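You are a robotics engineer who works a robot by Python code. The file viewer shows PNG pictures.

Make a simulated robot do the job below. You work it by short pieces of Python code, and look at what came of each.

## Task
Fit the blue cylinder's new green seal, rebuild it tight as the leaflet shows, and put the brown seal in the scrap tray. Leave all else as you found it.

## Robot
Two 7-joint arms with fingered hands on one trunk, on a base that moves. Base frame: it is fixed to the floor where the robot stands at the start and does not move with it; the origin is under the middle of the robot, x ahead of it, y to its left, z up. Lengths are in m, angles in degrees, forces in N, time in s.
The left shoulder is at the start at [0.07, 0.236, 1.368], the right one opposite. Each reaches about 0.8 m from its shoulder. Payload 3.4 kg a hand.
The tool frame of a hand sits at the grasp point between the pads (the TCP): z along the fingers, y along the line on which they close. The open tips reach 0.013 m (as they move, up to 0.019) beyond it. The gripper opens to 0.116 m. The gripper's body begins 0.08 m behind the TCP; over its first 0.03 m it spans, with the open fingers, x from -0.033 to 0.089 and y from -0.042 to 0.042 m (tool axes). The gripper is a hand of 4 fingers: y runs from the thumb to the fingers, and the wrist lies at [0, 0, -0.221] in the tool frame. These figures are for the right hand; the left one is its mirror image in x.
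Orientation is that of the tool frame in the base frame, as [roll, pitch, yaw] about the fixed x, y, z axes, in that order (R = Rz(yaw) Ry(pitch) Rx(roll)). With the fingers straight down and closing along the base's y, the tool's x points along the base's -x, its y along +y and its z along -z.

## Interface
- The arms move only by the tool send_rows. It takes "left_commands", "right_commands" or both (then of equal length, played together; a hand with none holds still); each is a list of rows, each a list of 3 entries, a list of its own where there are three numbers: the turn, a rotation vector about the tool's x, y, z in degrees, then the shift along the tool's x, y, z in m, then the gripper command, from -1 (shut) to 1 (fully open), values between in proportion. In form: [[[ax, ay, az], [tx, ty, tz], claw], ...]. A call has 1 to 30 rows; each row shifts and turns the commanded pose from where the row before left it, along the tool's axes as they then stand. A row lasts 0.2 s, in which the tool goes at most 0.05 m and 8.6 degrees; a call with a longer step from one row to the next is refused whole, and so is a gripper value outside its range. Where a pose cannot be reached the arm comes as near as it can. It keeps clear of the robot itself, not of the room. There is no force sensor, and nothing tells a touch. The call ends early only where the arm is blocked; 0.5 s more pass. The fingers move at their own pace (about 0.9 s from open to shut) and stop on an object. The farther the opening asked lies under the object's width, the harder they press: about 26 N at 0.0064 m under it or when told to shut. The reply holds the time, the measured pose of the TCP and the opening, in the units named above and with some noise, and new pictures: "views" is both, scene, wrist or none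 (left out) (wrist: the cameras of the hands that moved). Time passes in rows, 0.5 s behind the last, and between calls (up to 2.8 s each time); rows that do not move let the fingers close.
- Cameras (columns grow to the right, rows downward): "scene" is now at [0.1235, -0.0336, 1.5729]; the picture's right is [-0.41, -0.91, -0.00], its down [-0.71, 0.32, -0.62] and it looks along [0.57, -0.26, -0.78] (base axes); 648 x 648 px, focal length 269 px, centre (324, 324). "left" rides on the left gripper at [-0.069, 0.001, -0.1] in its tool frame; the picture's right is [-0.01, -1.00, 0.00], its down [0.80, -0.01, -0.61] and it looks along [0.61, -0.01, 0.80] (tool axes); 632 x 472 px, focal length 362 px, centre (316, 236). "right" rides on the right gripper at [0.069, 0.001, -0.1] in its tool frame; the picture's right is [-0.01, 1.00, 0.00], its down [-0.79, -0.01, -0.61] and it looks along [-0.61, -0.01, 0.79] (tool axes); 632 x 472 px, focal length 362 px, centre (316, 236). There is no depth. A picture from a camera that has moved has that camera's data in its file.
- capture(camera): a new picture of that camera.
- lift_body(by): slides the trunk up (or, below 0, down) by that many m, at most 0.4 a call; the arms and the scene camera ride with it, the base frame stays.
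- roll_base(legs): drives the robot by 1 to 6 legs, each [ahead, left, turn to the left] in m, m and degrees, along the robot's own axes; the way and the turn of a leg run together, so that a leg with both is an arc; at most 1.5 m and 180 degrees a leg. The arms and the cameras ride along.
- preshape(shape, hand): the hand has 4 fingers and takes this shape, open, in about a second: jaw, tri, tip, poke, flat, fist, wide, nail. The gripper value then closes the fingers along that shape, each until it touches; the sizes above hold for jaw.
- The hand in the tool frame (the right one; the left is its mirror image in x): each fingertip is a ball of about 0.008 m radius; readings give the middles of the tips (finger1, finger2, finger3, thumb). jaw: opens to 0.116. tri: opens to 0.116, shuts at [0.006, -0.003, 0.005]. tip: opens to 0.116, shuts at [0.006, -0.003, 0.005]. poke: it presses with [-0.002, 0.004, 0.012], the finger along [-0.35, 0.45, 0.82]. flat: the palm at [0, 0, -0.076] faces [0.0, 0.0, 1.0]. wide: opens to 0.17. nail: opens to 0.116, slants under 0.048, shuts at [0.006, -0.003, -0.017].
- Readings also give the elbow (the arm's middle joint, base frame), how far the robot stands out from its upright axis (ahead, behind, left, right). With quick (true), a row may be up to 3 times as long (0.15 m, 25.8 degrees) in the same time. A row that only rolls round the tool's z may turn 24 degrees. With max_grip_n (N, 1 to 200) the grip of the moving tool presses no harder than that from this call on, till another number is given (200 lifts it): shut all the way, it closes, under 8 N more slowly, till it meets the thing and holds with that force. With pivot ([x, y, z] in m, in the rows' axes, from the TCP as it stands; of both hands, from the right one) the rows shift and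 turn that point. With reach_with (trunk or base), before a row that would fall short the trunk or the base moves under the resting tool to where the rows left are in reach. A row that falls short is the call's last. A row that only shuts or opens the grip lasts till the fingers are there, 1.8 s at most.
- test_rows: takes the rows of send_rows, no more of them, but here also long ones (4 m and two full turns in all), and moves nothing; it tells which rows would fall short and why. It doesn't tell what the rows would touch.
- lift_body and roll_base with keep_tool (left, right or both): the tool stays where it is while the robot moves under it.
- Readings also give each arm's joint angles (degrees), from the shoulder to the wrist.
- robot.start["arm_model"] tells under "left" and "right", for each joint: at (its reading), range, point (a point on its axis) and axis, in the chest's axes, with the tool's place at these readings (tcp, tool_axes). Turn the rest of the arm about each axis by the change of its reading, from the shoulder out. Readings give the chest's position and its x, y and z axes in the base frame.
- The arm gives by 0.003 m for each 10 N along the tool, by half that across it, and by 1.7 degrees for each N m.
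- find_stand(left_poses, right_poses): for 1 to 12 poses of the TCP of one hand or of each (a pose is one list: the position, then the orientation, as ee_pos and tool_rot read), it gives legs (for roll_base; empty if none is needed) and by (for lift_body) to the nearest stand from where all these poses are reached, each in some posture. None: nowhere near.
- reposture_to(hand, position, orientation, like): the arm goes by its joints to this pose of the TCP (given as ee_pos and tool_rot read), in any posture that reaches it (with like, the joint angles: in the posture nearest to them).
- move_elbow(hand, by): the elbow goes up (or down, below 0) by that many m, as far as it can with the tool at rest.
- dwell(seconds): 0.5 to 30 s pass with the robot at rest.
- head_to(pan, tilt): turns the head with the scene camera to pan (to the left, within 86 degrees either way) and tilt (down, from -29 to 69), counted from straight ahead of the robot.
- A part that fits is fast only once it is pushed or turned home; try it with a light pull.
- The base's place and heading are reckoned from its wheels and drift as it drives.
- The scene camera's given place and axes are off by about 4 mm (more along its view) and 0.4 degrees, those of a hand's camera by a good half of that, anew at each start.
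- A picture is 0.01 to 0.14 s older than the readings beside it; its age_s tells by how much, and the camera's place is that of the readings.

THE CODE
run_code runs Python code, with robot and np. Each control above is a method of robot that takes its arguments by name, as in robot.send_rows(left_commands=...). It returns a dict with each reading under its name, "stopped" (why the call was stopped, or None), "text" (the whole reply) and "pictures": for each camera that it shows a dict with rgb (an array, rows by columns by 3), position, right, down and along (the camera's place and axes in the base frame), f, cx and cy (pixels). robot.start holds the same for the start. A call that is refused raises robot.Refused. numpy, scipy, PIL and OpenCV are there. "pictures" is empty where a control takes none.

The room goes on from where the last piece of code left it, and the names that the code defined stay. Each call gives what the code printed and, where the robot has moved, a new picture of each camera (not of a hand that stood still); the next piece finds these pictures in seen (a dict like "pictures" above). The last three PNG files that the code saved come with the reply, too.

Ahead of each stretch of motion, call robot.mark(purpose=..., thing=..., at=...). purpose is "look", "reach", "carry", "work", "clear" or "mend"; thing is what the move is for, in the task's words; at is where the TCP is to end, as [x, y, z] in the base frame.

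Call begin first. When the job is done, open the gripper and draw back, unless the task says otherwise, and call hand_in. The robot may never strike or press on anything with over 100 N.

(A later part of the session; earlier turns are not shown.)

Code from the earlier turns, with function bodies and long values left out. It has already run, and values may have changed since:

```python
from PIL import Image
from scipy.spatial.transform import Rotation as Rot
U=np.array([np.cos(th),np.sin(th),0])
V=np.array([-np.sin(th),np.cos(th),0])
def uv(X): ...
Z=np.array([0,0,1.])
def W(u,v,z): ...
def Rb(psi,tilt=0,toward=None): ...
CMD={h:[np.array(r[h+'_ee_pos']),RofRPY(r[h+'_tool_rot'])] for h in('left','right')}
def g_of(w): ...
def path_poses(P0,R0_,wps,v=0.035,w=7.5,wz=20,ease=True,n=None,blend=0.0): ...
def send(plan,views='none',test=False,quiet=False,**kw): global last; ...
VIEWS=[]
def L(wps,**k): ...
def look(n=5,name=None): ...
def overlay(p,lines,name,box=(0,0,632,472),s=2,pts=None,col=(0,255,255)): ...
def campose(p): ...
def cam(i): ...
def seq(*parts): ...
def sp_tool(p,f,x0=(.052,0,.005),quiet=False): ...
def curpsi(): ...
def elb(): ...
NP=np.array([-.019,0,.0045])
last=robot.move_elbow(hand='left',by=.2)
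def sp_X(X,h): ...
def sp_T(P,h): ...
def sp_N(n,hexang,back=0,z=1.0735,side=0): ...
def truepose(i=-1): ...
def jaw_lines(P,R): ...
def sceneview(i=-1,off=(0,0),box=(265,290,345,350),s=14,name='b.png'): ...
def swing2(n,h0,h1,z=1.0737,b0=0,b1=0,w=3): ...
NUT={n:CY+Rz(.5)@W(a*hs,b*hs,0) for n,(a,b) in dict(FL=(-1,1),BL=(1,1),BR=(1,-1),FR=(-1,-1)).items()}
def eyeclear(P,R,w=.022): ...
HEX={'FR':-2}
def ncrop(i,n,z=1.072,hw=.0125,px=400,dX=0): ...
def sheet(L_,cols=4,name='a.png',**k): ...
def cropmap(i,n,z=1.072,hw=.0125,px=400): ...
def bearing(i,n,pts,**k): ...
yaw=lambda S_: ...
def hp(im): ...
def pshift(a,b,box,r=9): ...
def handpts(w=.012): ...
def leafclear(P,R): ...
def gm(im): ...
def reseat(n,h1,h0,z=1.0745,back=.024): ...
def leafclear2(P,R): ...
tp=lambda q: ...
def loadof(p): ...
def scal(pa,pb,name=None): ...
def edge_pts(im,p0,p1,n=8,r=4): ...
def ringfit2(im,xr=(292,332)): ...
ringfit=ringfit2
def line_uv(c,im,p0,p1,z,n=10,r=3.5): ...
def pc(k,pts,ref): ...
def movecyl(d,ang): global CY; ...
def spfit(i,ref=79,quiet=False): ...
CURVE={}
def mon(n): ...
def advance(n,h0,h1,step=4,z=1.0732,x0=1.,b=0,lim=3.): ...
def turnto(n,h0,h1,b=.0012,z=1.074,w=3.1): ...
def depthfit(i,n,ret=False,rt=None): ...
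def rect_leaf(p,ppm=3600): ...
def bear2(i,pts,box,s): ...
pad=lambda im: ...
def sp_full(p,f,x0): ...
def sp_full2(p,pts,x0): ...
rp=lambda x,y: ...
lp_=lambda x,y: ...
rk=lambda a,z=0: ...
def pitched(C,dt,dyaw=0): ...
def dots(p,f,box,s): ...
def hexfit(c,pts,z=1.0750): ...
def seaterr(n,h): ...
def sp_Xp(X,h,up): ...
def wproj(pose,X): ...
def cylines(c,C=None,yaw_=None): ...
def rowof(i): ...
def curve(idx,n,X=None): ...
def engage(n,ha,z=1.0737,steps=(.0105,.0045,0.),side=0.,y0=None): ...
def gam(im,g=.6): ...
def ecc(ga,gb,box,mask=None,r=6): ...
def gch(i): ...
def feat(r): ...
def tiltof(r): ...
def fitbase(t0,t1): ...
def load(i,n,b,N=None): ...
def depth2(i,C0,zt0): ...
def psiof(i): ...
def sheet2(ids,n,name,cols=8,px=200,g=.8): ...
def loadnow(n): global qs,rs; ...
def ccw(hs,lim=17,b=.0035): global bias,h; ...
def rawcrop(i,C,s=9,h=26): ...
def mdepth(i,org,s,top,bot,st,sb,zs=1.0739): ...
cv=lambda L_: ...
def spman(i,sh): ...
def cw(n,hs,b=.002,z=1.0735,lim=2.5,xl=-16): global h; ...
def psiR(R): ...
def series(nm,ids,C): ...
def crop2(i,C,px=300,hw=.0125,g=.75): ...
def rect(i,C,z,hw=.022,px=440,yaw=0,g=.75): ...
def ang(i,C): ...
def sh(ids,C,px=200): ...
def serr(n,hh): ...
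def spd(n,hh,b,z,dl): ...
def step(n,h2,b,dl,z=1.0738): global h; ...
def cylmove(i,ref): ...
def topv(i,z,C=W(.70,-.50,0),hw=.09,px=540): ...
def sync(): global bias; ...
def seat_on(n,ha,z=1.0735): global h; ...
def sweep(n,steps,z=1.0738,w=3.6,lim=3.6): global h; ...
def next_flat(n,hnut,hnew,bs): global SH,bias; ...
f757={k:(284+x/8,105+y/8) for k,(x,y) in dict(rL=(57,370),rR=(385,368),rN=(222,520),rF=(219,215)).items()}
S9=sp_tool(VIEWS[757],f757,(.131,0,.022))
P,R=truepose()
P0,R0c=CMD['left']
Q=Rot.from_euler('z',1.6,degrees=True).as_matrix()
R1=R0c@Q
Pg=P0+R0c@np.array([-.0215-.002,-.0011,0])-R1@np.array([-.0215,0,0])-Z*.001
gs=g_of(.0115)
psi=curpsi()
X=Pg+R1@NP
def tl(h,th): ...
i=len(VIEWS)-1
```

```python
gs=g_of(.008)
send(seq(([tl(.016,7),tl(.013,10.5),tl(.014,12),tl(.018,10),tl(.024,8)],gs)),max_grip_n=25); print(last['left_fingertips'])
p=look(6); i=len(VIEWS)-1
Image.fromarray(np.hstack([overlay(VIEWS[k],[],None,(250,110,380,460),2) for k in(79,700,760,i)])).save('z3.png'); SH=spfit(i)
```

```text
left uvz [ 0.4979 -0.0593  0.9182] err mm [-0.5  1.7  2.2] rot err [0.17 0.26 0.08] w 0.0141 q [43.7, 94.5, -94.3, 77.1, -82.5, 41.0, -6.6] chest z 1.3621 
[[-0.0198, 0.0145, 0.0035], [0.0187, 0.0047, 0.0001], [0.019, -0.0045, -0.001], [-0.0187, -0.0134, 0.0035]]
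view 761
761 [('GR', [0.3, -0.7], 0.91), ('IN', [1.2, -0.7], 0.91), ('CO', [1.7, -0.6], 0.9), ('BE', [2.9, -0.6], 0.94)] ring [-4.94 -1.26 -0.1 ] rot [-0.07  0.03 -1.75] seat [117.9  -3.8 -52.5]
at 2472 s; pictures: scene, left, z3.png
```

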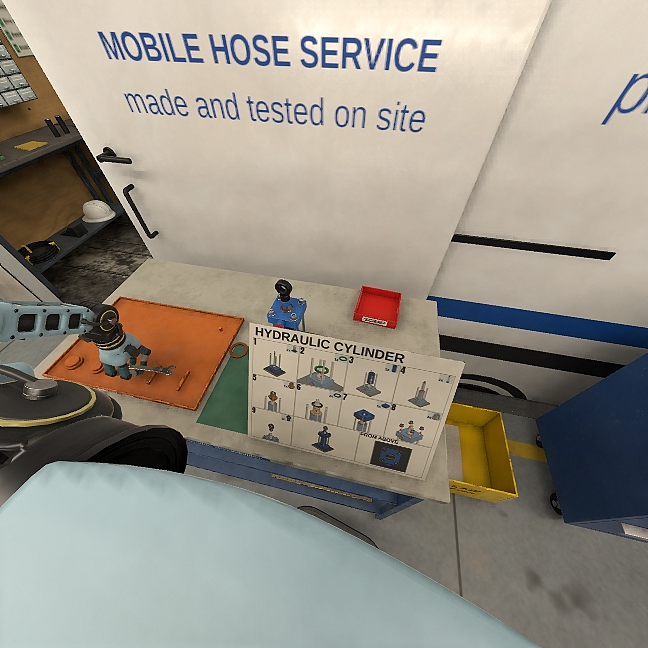

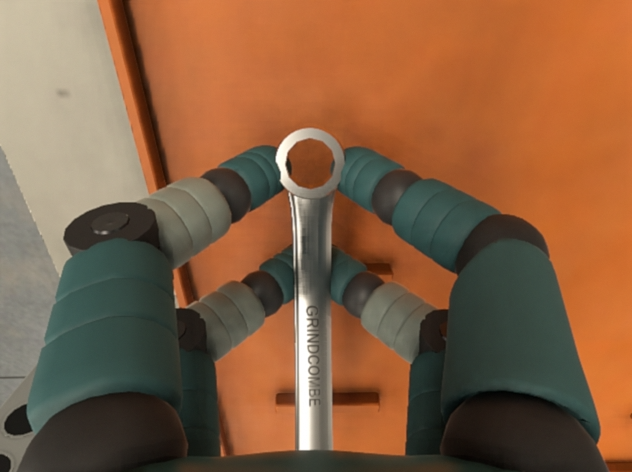

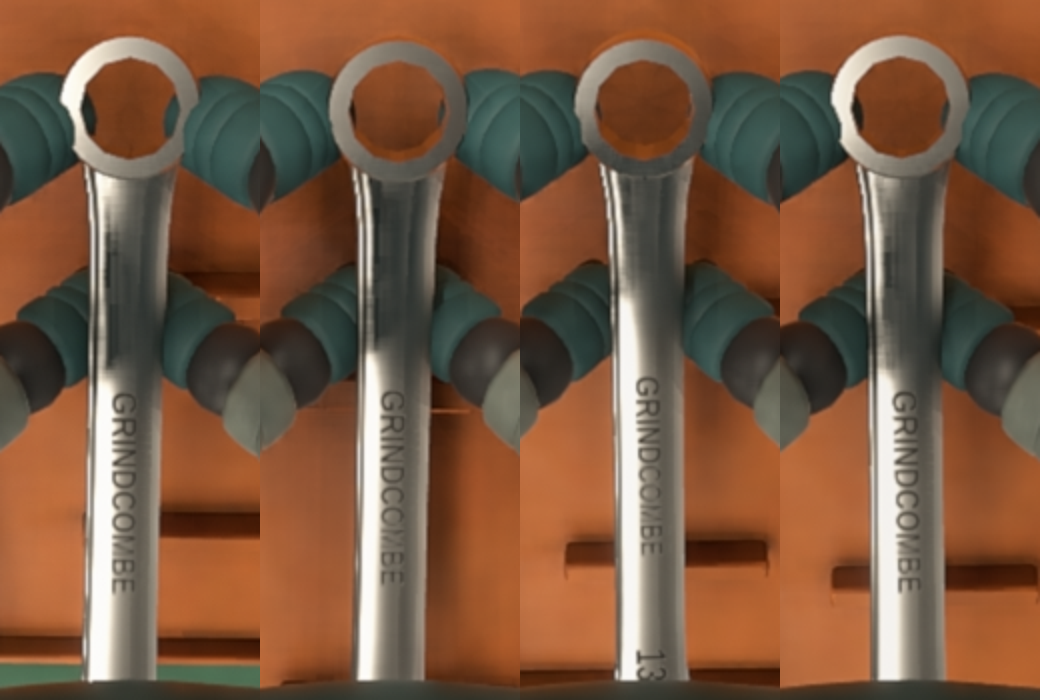

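```python
bias=W(0,0,0)
for X_,h_,u_ in [(W(.690,-.500,1.135),-32,13),(W(.690,-.495,1.135),-35,13),(W(.692,-.503,1.13),-40,14),(W(.694,-.505,1.135),-35,16),(W(.69,-.505,1.135),-45,14),(W(.682,-.518,1.135),-28,14)]:
    hv=sp_Xp(X_,h_,u_); print(uv(hv[0]).round(3),{n:wproj(hv,NUT[n]+Z*1.0755).round().tolist() for n in NUT},eyeclear(*hv,.012))
```

```text
[ 0.796 -0.563  1.097] {'FL': [257.0, 472.0], 'BL': [201.0, 426.0], 'BR': [283.0, 396.0], 'FR': [332.0, 447.0]} 108.1
[ 0.793 -0.563  1.097] {'FL': [269.0, 471.0], 'BL': [211.0, 427.0], 'BR': [290.0, 394.0], 'FR': [343.0, 444.0]} 106.2
[ 0.788 -0.579  1.09 ] {'FL': [272.0, 483.0], 'BL': [208.0, 445.0], 'BR': [280.0, 410.0], 'FR': [342.0, 455.0]} 112.7
[ 0.795 -0.572  1.091] {'FL': [261.0, 469.0], 'BL': [203.0, 430.0], 'BR': [280.0, 401.0], 'FR': [333.0, 445.0]} 115.7
[ 0.779 -0.59   1.095] {'FL': [280.0, 477.0], 'BL': [212.0, 442.0], 'BR': [277.0, 404.0], 'FR': [344.0, 446.0]} 115.4
[ 0.792 -0.573  1.095] {'FL': [219.0, 468.0], 'BL': [164.0, 421.0], 'BR': [247.0, 395.0], 'FR': [296.0, 447.0]} 108.2
at 2472 s; pictures: none, as the robot has not moved
```

```python
hv=sp_Xp(W(.695,-.505,1.143),-42,16); print({n:wproj(hv,NUT[n]+Z*1.0755).round().tolist() for n in NUT})
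jl=np.vstack(jaw_lines(*hv)); print('jaw to eye',min(np.linalg.norm(np.maximum(np.abs(uv(x_)-[.675,-.454,1.133])-[.009,.021,.021],0)) for x_ in jl))
wps=[sp_T(W(.53,-.075,.965),88),sp_T(W(.69,-.16,1.06),68),sp_T(W(.825,-.30,1.10),42),sp_X(W(.732,-.445,1.114),13),sp_Xp(W(.724,-.497,1.128),-18,7),hv]
poses=path_poses(*CMD['left'],wps,v=.036,w=7.9,blend=1.0); print(len(poses),[round(1000*min(np.linalg.norm(np.maximum(np.abs(uv(x_)-[.675,-.454,1.133])-[.009,.021,.021],0)) for x_ in np.vstack(jaw_lines(*q)))) for q in poses[-14:]])
gs=g_of(.0115)
tt=send(seq((poses,gs)),test=True)
if 'every row' in tt['text']:
    robot.mark(purpose='reach',thing='front-right flange nut, with the spanner',at=[float(x) for x in sp_N('FR',-13)[0]])
    send(seq((poses[:1],gs)),max_grip_n=45,quiet=True); p=look(3); print(last['left_fingertips'],last['left_grip_width']); S_=spfit(len(VIEWS)-1)
    if np.linalg.norm(S_['nut']-SH['nut'])<.006 and abs(S_['px'][1])<5:
        send(seq((poses[1:],gs))); elb(); p=look(10); i=len(VIEWS)-1; p['load']=20; c=cam(i); _=spfit(i)
        overlay(p,[],'z4.png',(235,365,385,460),8)
        for n in('FR','BR'): depthfit(i,n,rt=3.1)
```

```text
{'FL': [279.0, 460.0], 'BL': [217.0, 425.0], 'BR': [283.0, 391.0], 'FR': [344.0, 432.0]}
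jaw to eye 0.018379160782585495
26 [58, 48, 39, 32, 31, 31, 28, 26, 26, 26, 23, 18, 18, 18]
every row is in reach
left fingertips at the last pose, as now bent (base frame): [[0.665, -0.746, 1.096], [0.635, -0.721, 1.097], [0.628, -0.726, 1.097], [0.643, -0.762, 1.097]]
view 762
[[-0.0198, 0.0145, 0.0035], [0.0189, 0.0061, -0.0001], [0.0184, -0.0048, -0.0002], [-0.0191, -0.013, 0.0033]] 0.0141
762 [('GR', [1.5, -1.8], 0.88), ('IN', [2.3, -1.8], 0.93), ('CO', [2.9, -1.9], 0.96), ('BE', [3.9, -2.1], 0.97)] ring [-3.77 -1.21  0.03] rot [ 0.03 -0.38 -1.81] seat [118.3  -4.2 -51.3]
left uvz [ 0.7876 -0.5827  1.1002] err mm [0.4 1.  1.5] rot err [-0.3  -0.05 -0.13] w 0.0134 q [79.2, 20.5, -73.0, 43.5, -105.7, 87.4, -98.5] chest z 1.3641 
elbow [ 0.505 -0.426  1.322] wrist [ 0.776 -0.571  1.321] forearm-leaflet 0.175
view 763
763 [('IN', [2.9, -3.8], 0.49), ('CO', [3.0, -4.1], 0.51), ('BE', [3.9, -4.6], 0.59)] ring [-1.67 -2.05  0.46] rot [ 0.04 -1.05 -1.38] seat [118.6  -3.7 -49.5]
763 FR ang 61 centre [ 0.6439 -0.4817] bearing 53.3 r 5.8 depth 1.21 tip r 3.1 side -0.21 score 0.25
763 BR ang 56 centre [ 0.7026 -0.4851] bearing 27.3 r 6.13 depth 0.65 tip r 3.1 side 0.4 score 0.3
at 2478 s; pictures: scene, left, z4.png
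```

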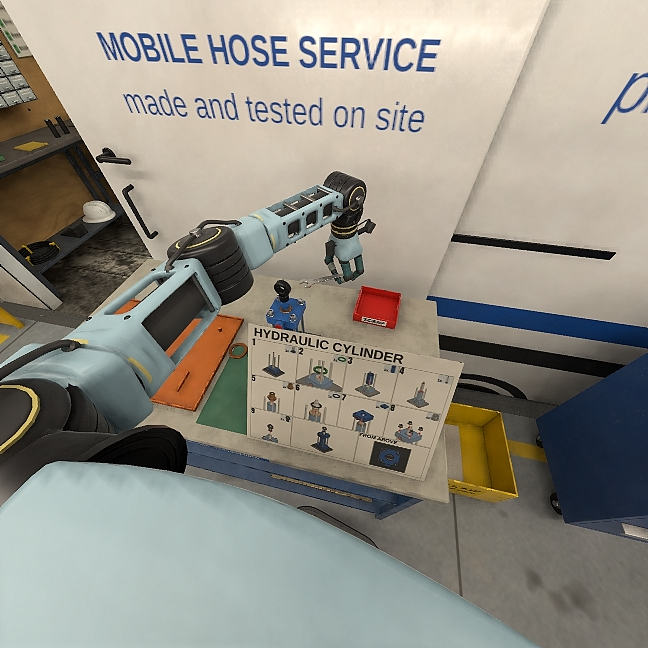

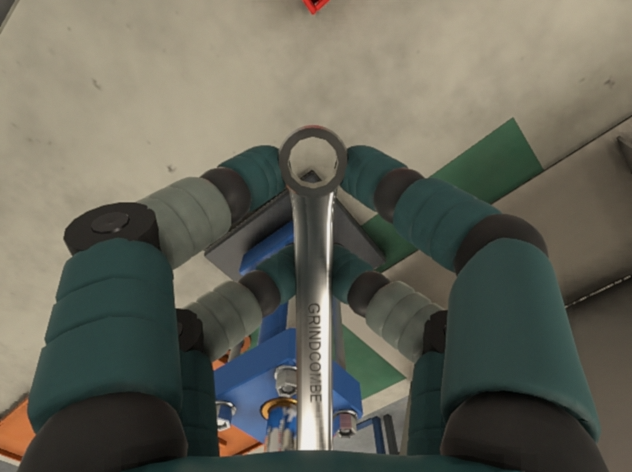

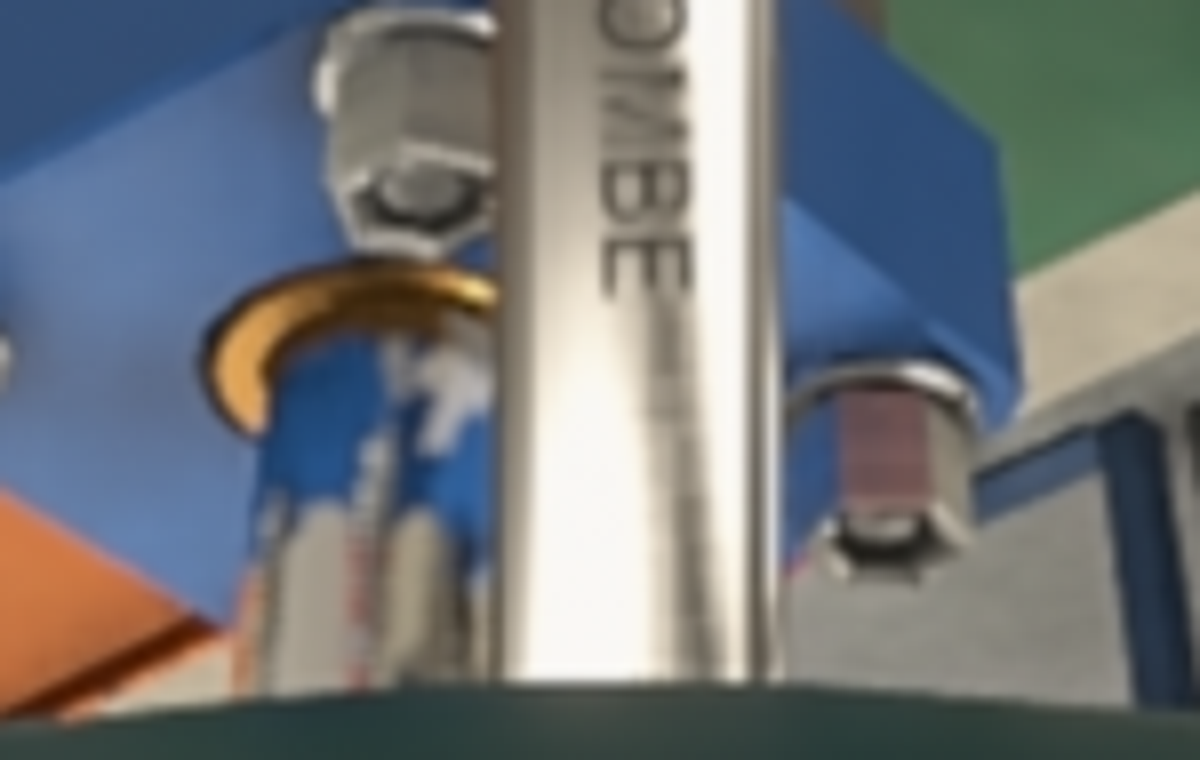

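```python
x=hexfit(c,[(235+a/8,365+b/8) for a,b in[(838,510),(927,512),(972,545),(915,582),(835,578)]])
o_=np.array(c['position'])-NUT['FR']; print('view azimuth',np.degrees(np.arctan2(o_@V,o_@U)))
SH=spfit(763,quiet=True); NUT['FR']=W(.6445,-.4817,0); hf_=-67.5; HEX['FR']=hf_; bias=W(0,0,.0015)
t0=sp_N('FR',hf_,.024,1.075)
b=path_poses(*CMD['left'],[sp_N('FR',hf_+6,.034,1.100,side=.002),t0],v=.02,w=6,blend=.7); print([uv(P+R@SH['nut']).round(3).tolist() for P,R in b],[leafclear2(*q)[0] for q in b])
tt=send(seq((b+[sp_N('FR',hf_,0)]+swing2('FR',hf_,-85,w=6),gs)),test=True)
if 'every row' in tt['text'] and abs((np.degrees(x[2])-52.5+30)%60-30)<4:
    send(seq((b+b[-1:],gs)),quiet=True); p=mon('FR'); i=len(VIEWS)-1; S_=spfit(i); print(serr('FR',hf_)); sceneview(off=(-.9,-3.55),box=(280,298,330,330),s=20,name='z5.png')
```

```text
centre [ 0.6423 -0.4799] corner bearing 47.0 r 6.6 rms 0.46
view azimuth -37.17657553213061
[[0.691, -0.504, 1.137], [0.686, -0.503, 1.132], [0.68, -0.502, 1.126], [0.675, -0.502, 1.12], [0.671, -0.503, 1.114], [0.667, -0.506, 1.108], [0.664, -0.508, 1.101], [0.66, -0.508, 1.091], [0.656, -0.505, 1.08], [0.654, -0.504, 1.074]] [173, 160, 146, 131, 117, 104, 91, 78, 67, 62]
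every row is in reach
left fingertips at the last pose, as now bent (base frame): [[0.487, -0.753, 1.066], [0.492, -0.715, 1.058], [0.481, -0.71, 1.057], [0.459, -0.742, 1.066]]
at 2478 s; pictures: scene
```

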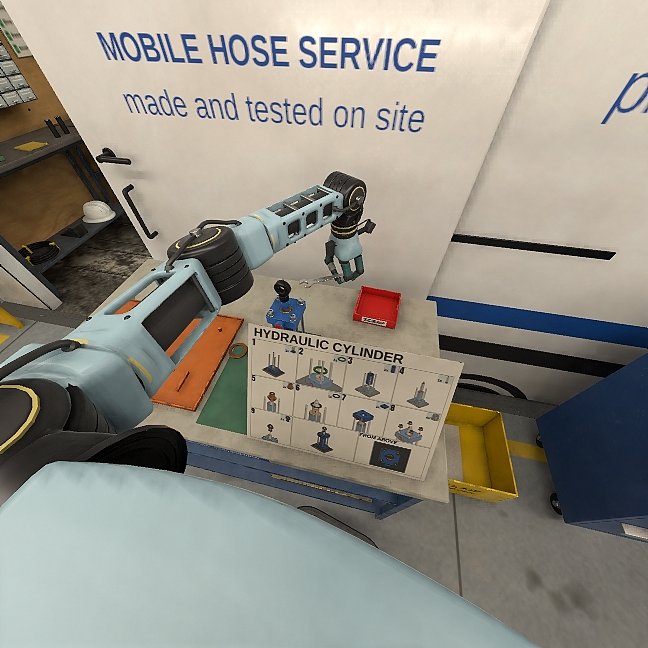

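```python
send(seq((b+b[-1:],gs)),quiet=True); p=mon('FR'); i=len(VIEWS)-1; S_=spfit(i); print(serr('FR',hf_)); sceneview(off=(-.9,-3.55),box=(280,298,330,330),s=20,name='z5.png')
Image.fromarray(np.hstack([overlay(VIEWS[k],[],None,(285,290,340,420),5) for k in(79,-1)])).save('z6.png')
```

```text
view 764
  cmd -67.5 jaw -64.4 lag [ 0.1  2.7 -1.7] seat-nut [  23.6    9.3 1071. ] ring px [-1.6 -3.2] tips [ 15.8   7.6  -6.5 -13.9] tilt [ 2.8 -1.3]
764 [('IN', [2.6, -6.1], 0.54), ('CO', [3.0, -6.7], 0.63), ('BE', [-6.2, -7.9], 0.51)] ring [-1.6  -3.21  0.4 ] rot [ 0.16 -1.96 -1.26] seat [119.   -3.3 -47.3]
[  24.8    2.6 1073.2]
jaw seat [ 0.6564 -0.5036  1.0732]
at 2482 s; pictures: scene, left, z5.png, z6.png
```

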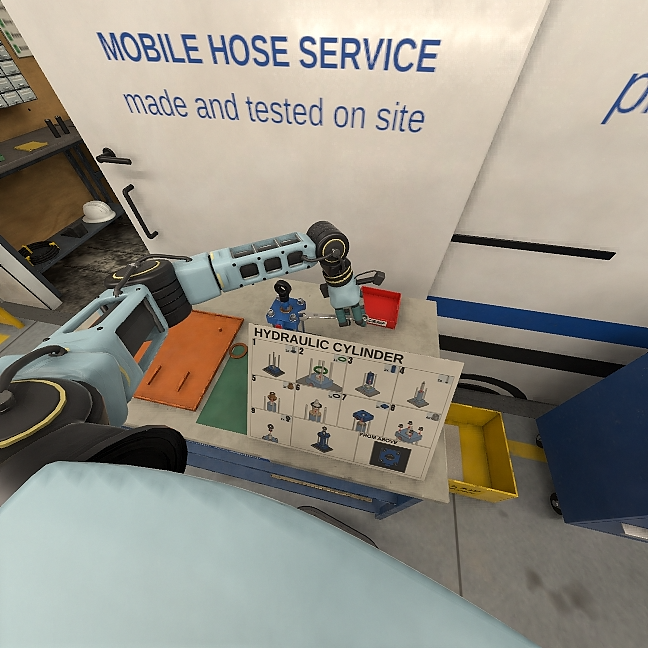

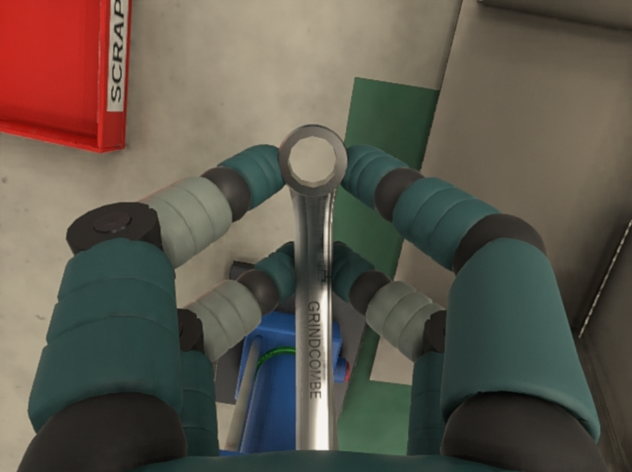

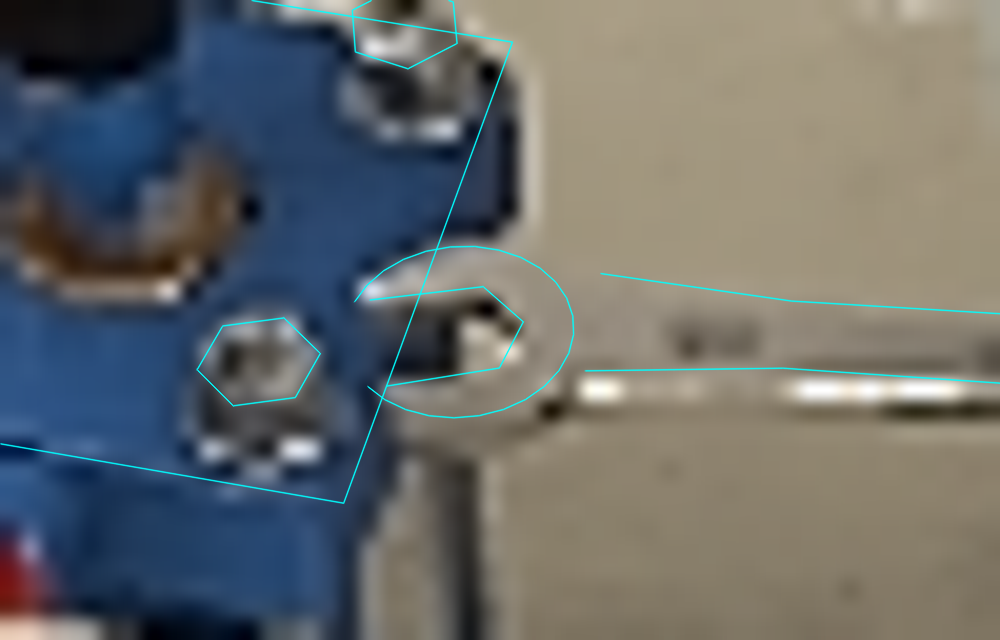

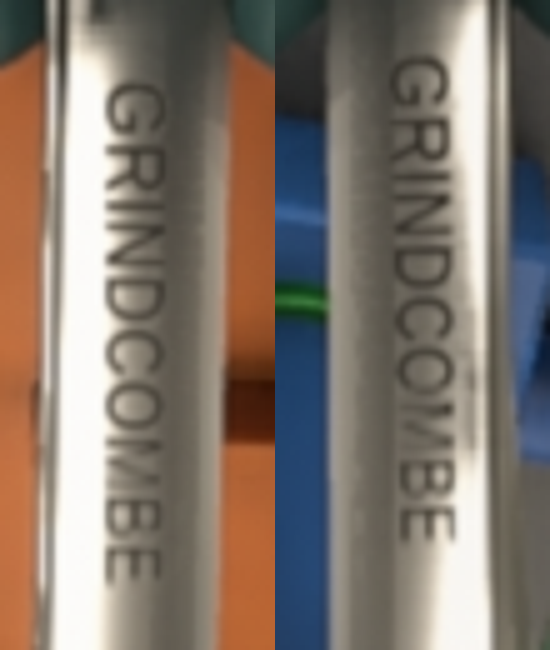

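```python
SH=spman(764,[((312,312),(2,-5.4)),((312,402),(4,-8.2))]); sync()
robot.mark(purpose='work',thing='tighten the front-right flange nut with the spanner',at=[float(x) for x in sp_N('FR',-84)[0]])
if seat_on('FR',hf_,z=1.0735): sweep('FR',((-74,.0022,0),(-79.5,.0022,0),(-85,.0022,0)),z=1.0735,w=3,lim=1.5)
sceneview(off=(-.9,-3.55),box=(280,298,330,330),s=20,name='z7.png')
```

```text
764 rot [-0.01 -1.91 -1.32] seat [119.   -3.6 -47.3]
bias [ 2.7  0.3 -0.3]
view 765
  cmd -67.5 jaw -66.8 lag [ 0.2 -1.3  1.4] seat-nut [   9.6    2.2 1074.5] ring px [-1.9 -4. ] tips [ 15.8   8.2  -7.3 -13.9] tilt [ 2.8 -1.4]
[   9.4   -1.2 1075.2]
view 766
  cmd -67.5 jaw -67.3 lag [ 0.2 -0.9 -0.1] seat-nut [   2.3    0.1 1072.2] ring px [-1.4 -3.7] tips [ 15.8   8.2  -7.9 -15.4] tilt [ 2.8 -1.7]
[   2.    -0.8 1073.9]
view 767
  cmd -74.0 jaw -73.7 lag [-0.3 -0.9  0.9] seat-nut [   1.8    0.4 1073.3] ring px [-1.7 -3.2] tips [ 15.8   8.2  -8.3 -14.3] tilt [ 2.8 -1.3]
   load (-73.7, 0.14, -0.01, -1.7)
view 768
  cmd -79.5 jaw -78.9 lag [-0.4 -0.2  0.2] seat-nut [   2.     0.5 1072.2] ring px [-2.7 -3.8] tips [ 15.8   8.2  -8.4 -14.1] tilt [ 2.7 -1.4]
   load (-78.9, 0.11, 0.1, -2.7)
view 769
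  cmd -85.0 jaw -84.2 lag [-2.  -0.1  0.5] seat-nut [   0.3    0.7 1072.8] ring px [-3.5 -3.5] tips [ 16.1   7.2  -6.6 -12.5] tilt [ 2.7 -1.6]
   load (-84.2, 0.23, 0.29, -3.5)
jaw seat [ 0.6448 -0.4819  1.074 ]
at 2488 s; pictures: scene, left, z7.png
```

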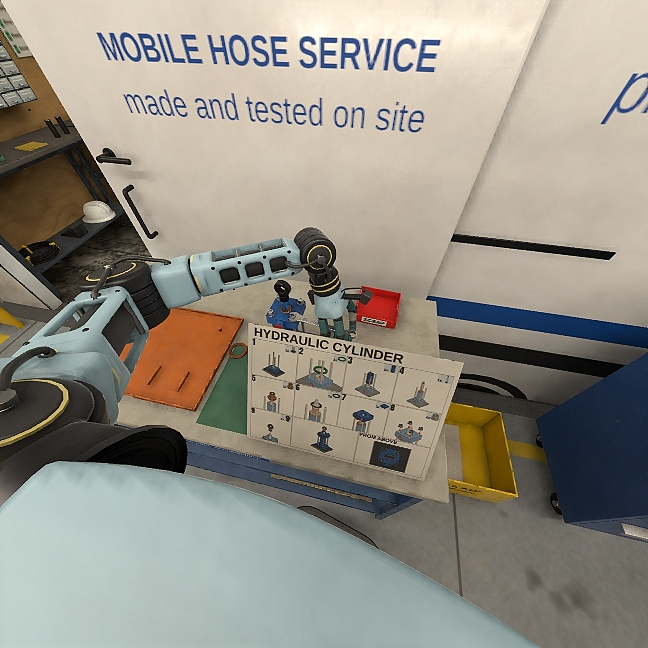

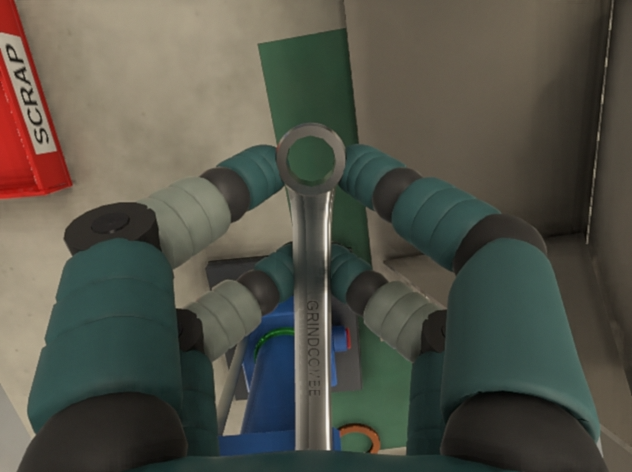

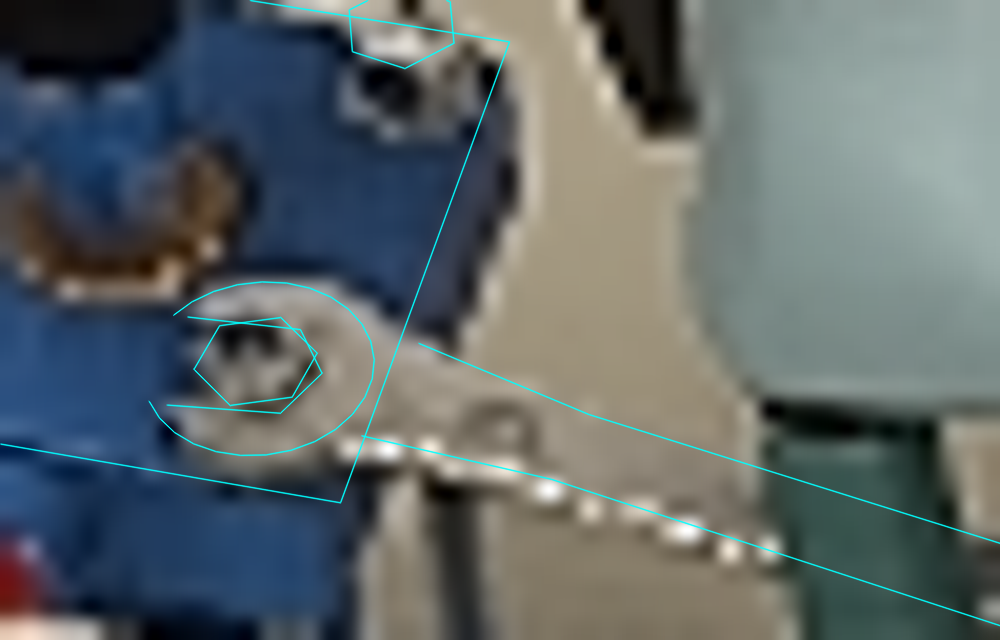

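```python
import inspect
import linecache
ks=sorted([k for k in linecache.cache if k.startswith('code')],key=lambda k:int(k[4:]))
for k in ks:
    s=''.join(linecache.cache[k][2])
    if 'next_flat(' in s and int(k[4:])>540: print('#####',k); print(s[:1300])
print(uv(bias)*1000)
```

```text
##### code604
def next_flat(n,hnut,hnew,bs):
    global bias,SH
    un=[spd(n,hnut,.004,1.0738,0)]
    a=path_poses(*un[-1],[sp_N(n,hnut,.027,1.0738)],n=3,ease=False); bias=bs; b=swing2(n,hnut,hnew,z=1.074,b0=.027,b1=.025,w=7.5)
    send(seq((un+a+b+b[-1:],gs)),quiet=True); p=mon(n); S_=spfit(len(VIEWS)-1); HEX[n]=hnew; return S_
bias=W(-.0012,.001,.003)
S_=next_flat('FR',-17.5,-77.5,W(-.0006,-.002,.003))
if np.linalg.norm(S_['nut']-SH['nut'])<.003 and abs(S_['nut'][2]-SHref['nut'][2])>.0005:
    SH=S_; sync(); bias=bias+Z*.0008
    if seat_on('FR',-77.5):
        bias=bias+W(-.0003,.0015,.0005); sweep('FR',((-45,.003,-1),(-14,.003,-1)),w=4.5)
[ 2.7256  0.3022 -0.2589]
at 2488 s; pictures: none, as the robot has not moved
```

```python
robot.mark(purpose='work',thing='tighten the front-right flange nut with the spanner',at=[float(x) for x in sp_N('FR',-21)[0]])
S_=next_flat('FR',-81.5,-21,W(.002,.0003,.0005))
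print(serr('FR',-21), (SH['nut']*1000).round(1))
Image.fromarray(np.hstack([overlay(VIEWS[k],[],None,(285,290,340,420),5) for k in(79,764,-1)])).save('aa1.png')
sceneview(off=(-.9,-3.55),box=(280,298,330,330),s=20,name='aa2.png')
```

```text
view 770
  cmd -21.0 jaw -17.9 lag [-2.   2.3  0.7] seat-nut [  22.     9.6 1080.9] ring px [-2.8 -2.9] tips [ 16.    9.2  -7.6 -14.4] tilt [ 3.  -1.3]
770 [('GR', [1.0, -9.1], 0.74), ('CO', [2.7, -1.9], 0.45), ('BE', [-1.9, 2.9], 0.62)] ring [-2.81 -2.89  0.18] rot [ 0.14  0.59 -1.3 ] seat [117.3  -3.1 -53.1]
[  23.8    3.  1074.8] [119.   -3.6 -47.3]
jaw seat [ 0.6678 -0.4874  1.0748]
at 2491 s; pictures: scene, left, aa1.png, aa2.png
```

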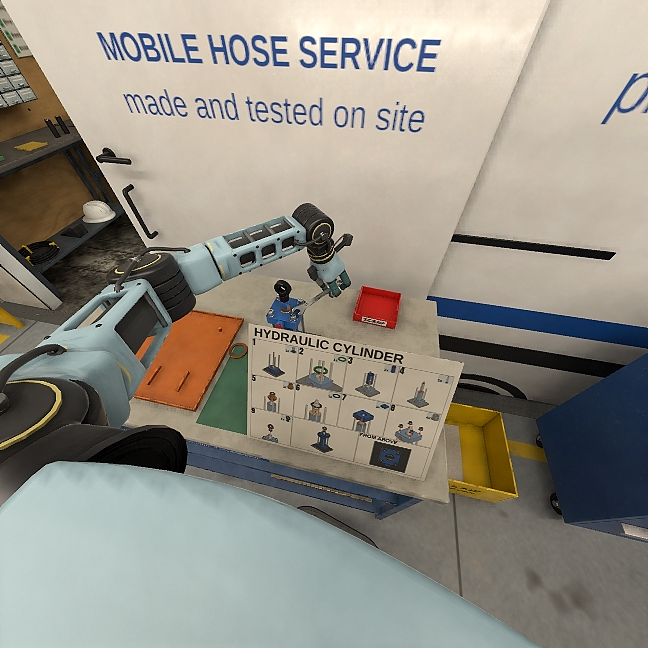

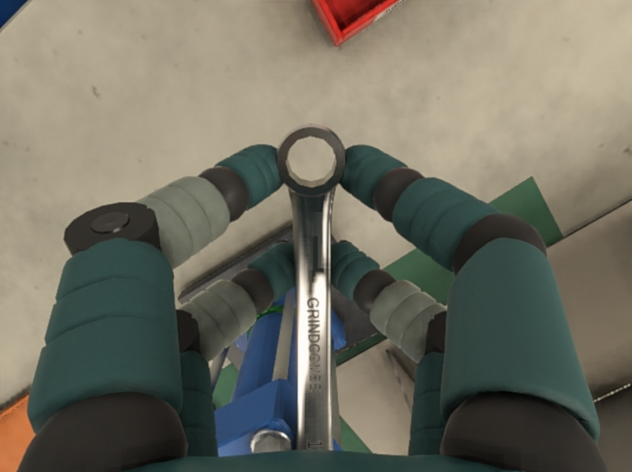

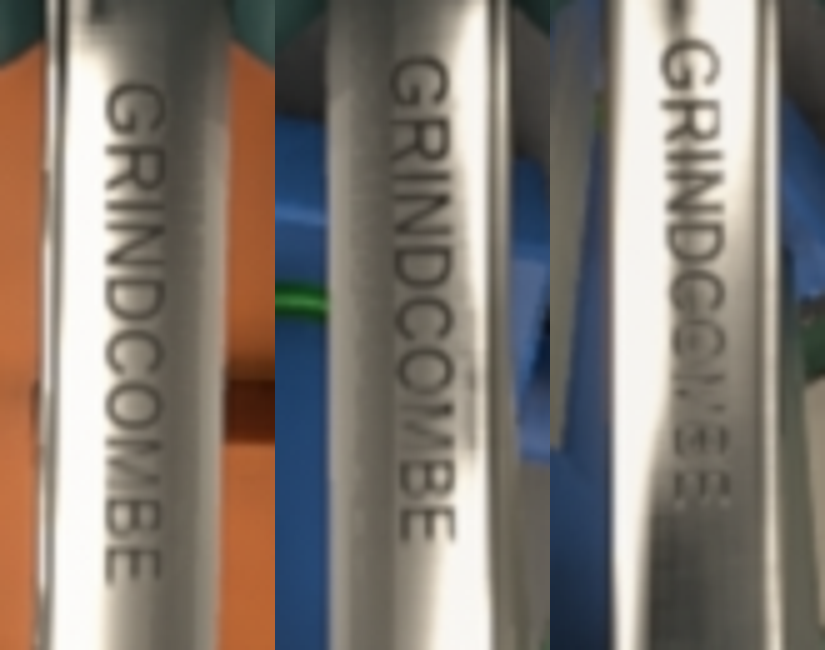

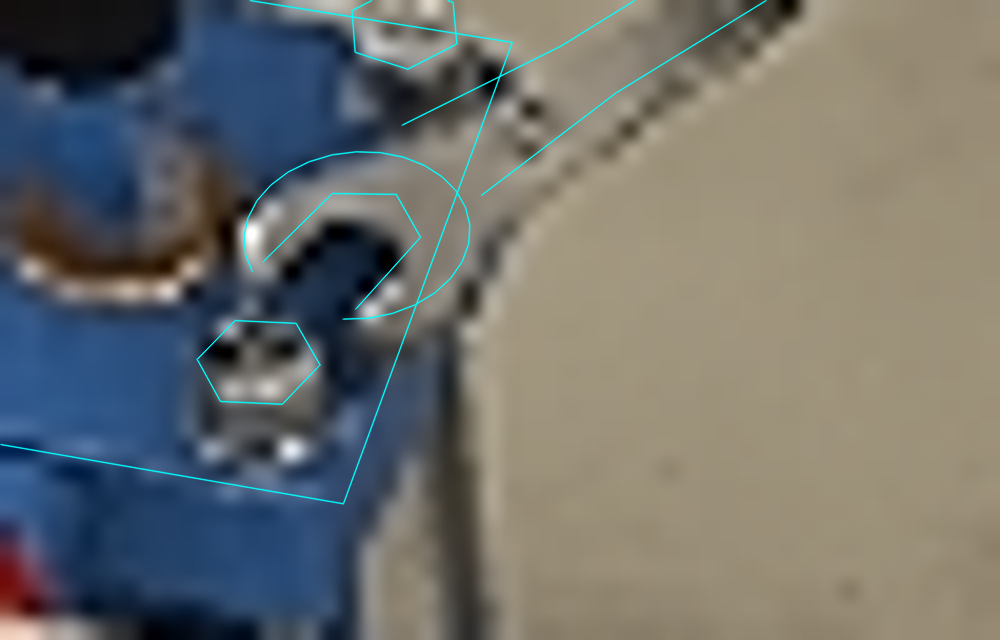

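```python
SH=spman(770,[((312,312),(1.2,-9.0)),((312,402),(3.6,-15.8))]); print(serr('FR',-21))
sceneview(off=(-.9,-3.55),box=(280,298,330,330),s=20,name='aa3.png')
for i in range(763,771):
    print(i,ringfit(VIEWS[i]['rgb']).round(1),np.round(np.array(VIEWS[i]['tips'])*1000,1).tolist())
Image.fromarray(np.hstack([overlay(VIEWS[k],[],None,(285,290,340,420),4) for k in range(763,771)])).save('aa4.png')
```

```text
770 rot [-0.1  -4.37 -1.42] seat [120.8  -3.6 -41.1]
[  24.     3.  1068.4]
jaw seat [ 0.668  -0.4875  1.0684]
763 [313.  162.6  25.8] [[-19.6, 16.5, 4.5], [18.9, 6.1, -0.1], [18.8, -5.4, 0.8], [-19.1, -14.5, 4.4]]
764 [313.1 161.4  25.7] [[-19.0, 15.8, 4.6], [19.5, 7.6, 1.0], [19.5, -6.5, 1.4], [-18.7, -13.9, 5.0]]
765 [312.8 160.6  25.6] [[-19.0, 15.8, 4.6], [18.8, 8.2, 0.5], [18.9, -7.3, 0.9], [-18.7, -13.9, 5.0]]
766 [313.3 160.9  25.7] [[-19.0, 15.8, 4.6], [18.8, 8.2, 0.5], [18.4, -7.9, 2.5], [-19.0, -15.4, 4.8]]
767 [313.  161.4  25.3] [[-19.0, 15.8, 4.6], [18.8, 8.2, 0.5], [18.3, -8.3, 0.9], [-19.3, -14.3, 5.0]]
768 [312.  160.8  25.1] [[-19.0, 15.8, 4.6], [18.8, 8.2, 0.5], [19.0, -8.4, 1.4], [-17.5, -14.1, 5.0]]
769 [311.2 161.1  25.2] [[-19.1, 16.1, 3.6], [18.9, 7.2, 1.3], [18.7, -6.6, 1.2], [-19.1, -12.5, 4.6]]
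770 [311.9 161.7  25.5] [[-19.4, 16.0, 5.0], [18.8, 9.2, 2.0], [19.1, -7.6, 2.3], [-19.1, -14.4, 4.8]]
at 2491 s; pictures: aa3.png, aa4.png
```

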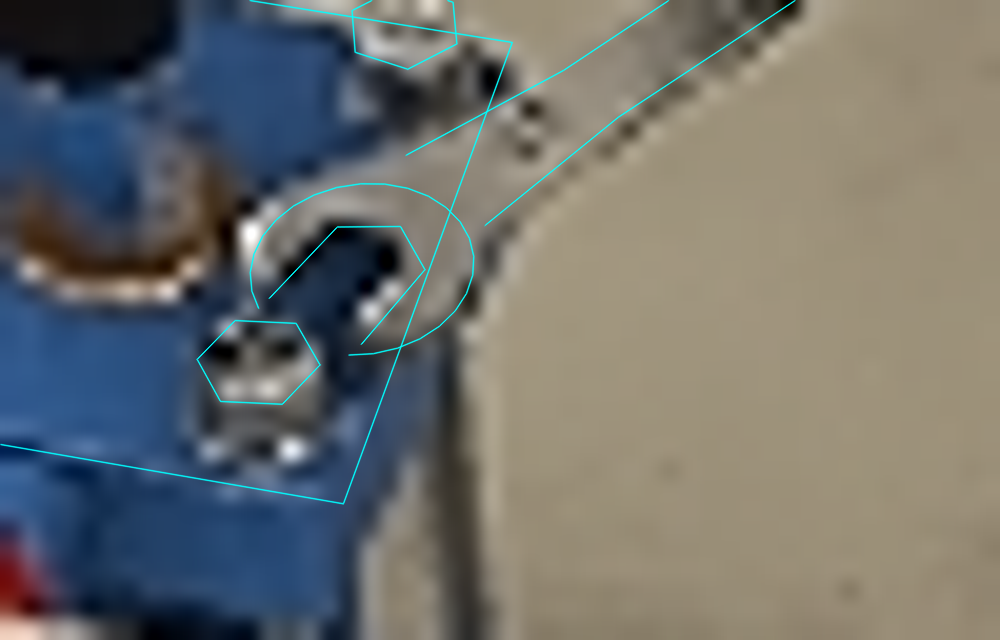

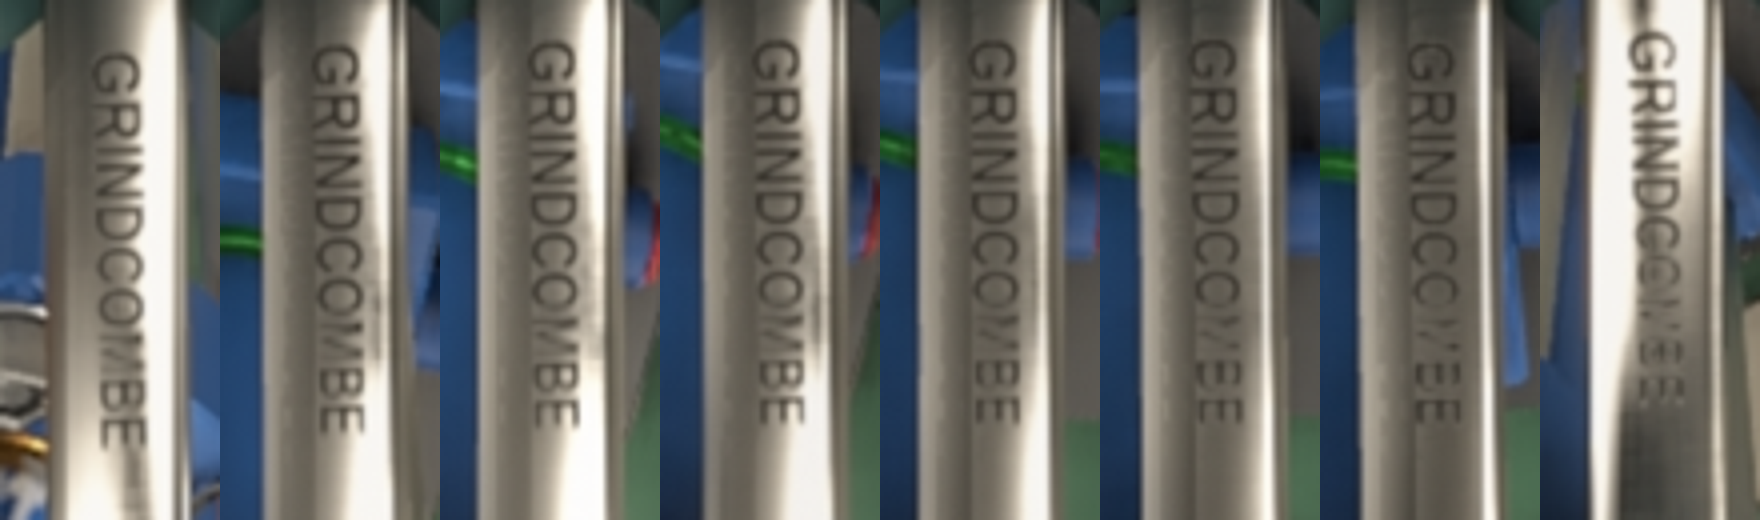

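```python
for n in CURVE:
    pass
idx=sorted(sum(CURVE.values(),[]))
for i in idx[::9]+[79,760,761,762]:
    v=VIEWS[i]; t=np.array(v['tips'])*1000
    try: S_=v['S'] if 'S' in v else spfit(i,quiet=True); r=rowof(i); print(i,'y',t[:,1].round(1),'z',t[:,2].round(1),'ring',S_['px'][:2].round(1),'seat',(S_['nut']*1000).round(1),'w',r.get('left_grip_width'))
    except Exception as e: print(i,e)
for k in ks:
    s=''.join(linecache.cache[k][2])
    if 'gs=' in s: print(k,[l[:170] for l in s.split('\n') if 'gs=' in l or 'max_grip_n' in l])
```

```text
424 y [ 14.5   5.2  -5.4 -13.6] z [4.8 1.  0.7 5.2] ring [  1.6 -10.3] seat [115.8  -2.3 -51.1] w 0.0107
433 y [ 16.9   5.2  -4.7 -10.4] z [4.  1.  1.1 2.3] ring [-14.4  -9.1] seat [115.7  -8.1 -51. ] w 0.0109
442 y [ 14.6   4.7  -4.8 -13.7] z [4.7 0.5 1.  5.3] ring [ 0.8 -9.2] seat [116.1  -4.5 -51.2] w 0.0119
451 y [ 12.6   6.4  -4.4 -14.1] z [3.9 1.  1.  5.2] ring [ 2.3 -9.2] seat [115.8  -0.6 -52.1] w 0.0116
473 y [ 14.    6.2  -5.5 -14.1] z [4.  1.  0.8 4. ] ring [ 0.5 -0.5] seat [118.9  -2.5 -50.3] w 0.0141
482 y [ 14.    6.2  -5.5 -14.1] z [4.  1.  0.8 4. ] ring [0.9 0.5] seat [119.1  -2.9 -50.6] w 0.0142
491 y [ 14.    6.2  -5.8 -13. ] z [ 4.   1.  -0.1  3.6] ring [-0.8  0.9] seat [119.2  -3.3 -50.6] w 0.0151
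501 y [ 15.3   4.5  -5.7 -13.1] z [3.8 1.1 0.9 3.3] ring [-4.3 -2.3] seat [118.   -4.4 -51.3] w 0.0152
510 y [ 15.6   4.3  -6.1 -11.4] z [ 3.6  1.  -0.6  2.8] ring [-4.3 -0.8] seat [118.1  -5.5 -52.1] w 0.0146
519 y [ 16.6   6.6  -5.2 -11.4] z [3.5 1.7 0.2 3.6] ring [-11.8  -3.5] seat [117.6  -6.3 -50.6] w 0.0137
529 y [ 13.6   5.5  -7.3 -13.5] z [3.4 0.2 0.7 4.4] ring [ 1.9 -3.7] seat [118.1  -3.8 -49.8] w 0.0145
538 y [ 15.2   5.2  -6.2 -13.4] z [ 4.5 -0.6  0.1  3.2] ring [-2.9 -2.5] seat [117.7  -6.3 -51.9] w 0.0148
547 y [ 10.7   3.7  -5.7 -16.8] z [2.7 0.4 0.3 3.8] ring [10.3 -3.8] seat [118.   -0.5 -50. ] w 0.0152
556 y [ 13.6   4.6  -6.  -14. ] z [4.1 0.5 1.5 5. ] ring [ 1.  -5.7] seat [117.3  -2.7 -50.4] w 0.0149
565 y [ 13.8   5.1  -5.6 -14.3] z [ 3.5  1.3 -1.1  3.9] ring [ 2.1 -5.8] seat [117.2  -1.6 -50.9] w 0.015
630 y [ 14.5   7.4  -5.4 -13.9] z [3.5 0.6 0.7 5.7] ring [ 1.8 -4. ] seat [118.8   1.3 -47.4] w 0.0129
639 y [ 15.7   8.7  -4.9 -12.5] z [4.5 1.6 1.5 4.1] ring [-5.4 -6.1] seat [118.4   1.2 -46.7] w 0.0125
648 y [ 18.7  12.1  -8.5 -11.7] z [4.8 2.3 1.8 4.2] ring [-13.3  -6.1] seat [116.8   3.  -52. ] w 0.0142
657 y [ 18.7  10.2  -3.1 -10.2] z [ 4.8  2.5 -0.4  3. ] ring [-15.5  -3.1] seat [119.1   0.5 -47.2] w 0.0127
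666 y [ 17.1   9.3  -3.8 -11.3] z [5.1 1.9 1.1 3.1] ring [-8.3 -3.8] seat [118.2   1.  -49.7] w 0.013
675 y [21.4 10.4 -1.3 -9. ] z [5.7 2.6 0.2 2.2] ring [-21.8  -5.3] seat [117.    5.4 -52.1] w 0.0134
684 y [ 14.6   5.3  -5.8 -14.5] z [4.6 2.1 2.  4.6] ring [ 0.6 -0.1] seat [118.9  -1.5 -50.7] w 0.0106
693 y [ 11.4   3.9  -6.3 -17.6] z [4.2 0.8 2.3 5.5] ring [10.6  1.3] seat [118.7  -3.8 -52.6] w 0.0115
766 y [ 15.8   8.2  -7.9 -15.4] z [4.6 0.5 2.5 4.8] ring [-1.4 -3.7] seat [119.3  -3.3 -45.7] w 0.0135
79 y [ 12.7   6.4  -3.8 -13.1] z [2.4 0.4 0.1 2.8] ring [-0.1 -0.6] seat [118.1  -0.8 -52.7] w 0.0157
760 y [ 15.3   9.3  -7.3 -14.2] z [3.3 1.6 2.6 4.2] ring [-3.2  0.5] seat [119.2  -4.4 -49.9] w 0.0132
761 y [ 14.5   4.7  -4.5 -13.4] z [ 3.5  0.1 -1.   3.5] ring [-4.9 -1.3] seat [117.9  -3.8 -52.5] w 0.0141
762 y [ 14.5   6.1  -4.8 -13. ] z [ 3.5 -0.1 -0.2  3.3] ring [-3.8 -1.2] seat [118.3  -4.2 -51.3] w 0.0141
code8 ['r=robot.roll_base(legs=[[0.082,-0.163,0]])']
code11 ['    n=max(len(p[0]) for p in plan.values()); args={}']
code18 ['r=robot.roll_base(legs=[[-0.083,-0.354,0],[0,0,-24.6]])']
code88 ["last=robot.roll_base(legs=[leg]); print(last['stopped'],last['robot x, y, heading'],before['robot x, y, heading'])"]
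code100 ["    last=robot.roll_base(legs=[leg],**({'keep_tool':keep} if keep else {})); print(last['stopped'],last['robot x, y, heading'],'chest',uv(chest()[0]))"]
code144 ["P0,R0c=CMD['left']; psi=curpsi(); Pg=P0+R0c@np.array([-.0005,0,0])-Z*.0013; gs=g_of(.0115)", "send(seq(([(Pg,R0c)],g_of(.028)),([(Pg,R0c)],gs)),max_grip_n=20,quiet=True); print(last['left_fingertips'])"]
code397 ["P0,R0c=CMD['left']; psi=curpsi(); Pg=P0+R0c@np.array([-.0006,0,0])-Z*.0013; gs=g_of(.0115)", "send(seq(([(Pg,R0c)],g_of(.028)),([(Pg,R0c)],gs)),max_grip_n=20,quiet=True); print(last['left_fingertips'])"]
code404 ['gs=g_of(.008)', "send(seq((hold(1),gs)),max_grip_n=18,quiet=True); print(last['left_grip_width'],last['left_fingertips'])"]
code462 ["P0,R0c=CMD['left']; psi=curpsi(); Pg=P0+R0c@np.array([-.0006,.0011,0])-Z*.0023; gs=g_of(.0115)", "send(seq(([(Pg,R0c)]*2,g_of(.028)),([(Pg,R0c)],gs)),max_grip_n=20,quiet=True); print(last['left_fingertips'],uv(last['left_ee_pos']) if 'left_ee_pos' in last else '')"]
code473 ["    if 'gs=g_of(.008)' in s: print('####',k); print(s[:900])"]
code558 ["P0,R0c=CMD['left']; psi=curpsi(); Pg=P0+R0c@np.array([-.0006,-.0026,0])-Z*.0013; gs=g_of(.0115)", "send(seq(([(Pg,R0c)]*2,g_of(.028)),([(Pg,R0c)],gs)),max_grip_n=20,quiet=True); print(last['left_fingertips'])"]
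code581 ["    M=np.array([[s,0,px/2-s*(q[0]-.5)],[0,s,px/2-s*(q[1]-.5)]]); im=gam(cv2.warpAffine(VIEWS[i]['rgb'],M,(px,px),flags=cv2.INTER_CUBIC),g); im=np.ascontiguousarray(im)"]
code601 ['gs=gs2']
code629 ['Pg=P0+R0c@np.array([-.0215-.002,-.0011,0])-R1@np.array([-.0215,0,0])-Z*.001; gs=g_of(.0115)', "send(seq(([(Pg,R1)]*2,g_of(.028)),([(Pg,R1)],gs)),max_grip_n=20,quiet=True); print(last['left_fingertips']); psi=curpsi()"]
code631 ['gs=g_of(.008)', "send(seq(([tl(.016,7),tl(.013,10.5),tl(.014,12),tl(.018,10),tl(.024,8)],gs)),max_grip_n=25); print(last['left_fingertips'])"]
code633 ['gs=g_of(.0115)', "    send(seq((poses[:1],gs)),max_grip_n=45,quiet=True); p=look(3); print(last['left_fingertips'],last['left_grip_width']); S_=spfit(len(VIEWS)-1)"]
at 2491 s; pictures: none, as the robot has not moved
```

```python
SH=spfit(762)
P0,R0c=CMD['left']; t=sp_N('FR',-21,.025,1.0675); print(uv(t[0]-P0)*1000, np.degrees(Rot.from_matrix(R0c.T@t[1]).as_rotvec()).round(1))
robot.mark(purpose='mend',thing='seat the spanner handle in the grip again',at=[float(x) for x in t[0]])
a=path_poses(P0,R0c,[t],n=3,ease=False)
send(seq((a,gs),([t]*2,g_of(.008))),max_grip_n=25,quiet=True); p=mon('FR'); i=len(VIEWS)-1; S_=spfit(i); print(serr('FR',-21))
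Image.fromarray(np.hstack([overlay(VIEWS[k],[],None,(285,290,340,420),5) for k in(79,762,770,-1)])).save('aa5.png')
sceneview(off=(-.9,-3.55),box=(280,298,330,330),s=20,name='aa6.png')
```

```text
762 [('GR', [1.5, -1.8], 0.88), ('IN', [2.3, -1.8], 0.93), ('CO', [2.9, -1.9], 0.96), ('BE', [3.9, -2.1], 0.97)] ring [-3.77 -1.21  0.03] rot [ 0.03 -0.38 -1.81] seat [118.3  -4.2 -51.3]
[ 0.4959 -0.8376 -7.084 ] [-0.1 -1.5  0.5]
view 771
  cmd -21.0 jaw -18.3 lag [-2.4  1.2  0.3] seat-nut [  22.6    9.  1069.2] ring px [-3.4 -4.5] tips [ 16.    5.6  -4.8 -13.1] tilt [ 3.  -1.2]
771 [('IN', [0.1, -3.3], 0.6), ('CO', [0.8, -3.0], 0.73), ('BE', [1.3, -2.6], 0.72)] ring [-3.37 -4.47  0.42] rot [-0.07  0.11 -1.01] seat [117.1  -2.4 -52.2]
[  22.9    1.3 1067.9]
jaw seat [ 0.6663 -0.4887  1.0679]
at 2493 s; pictures: scene, left, aa5.png, aa6.png
```

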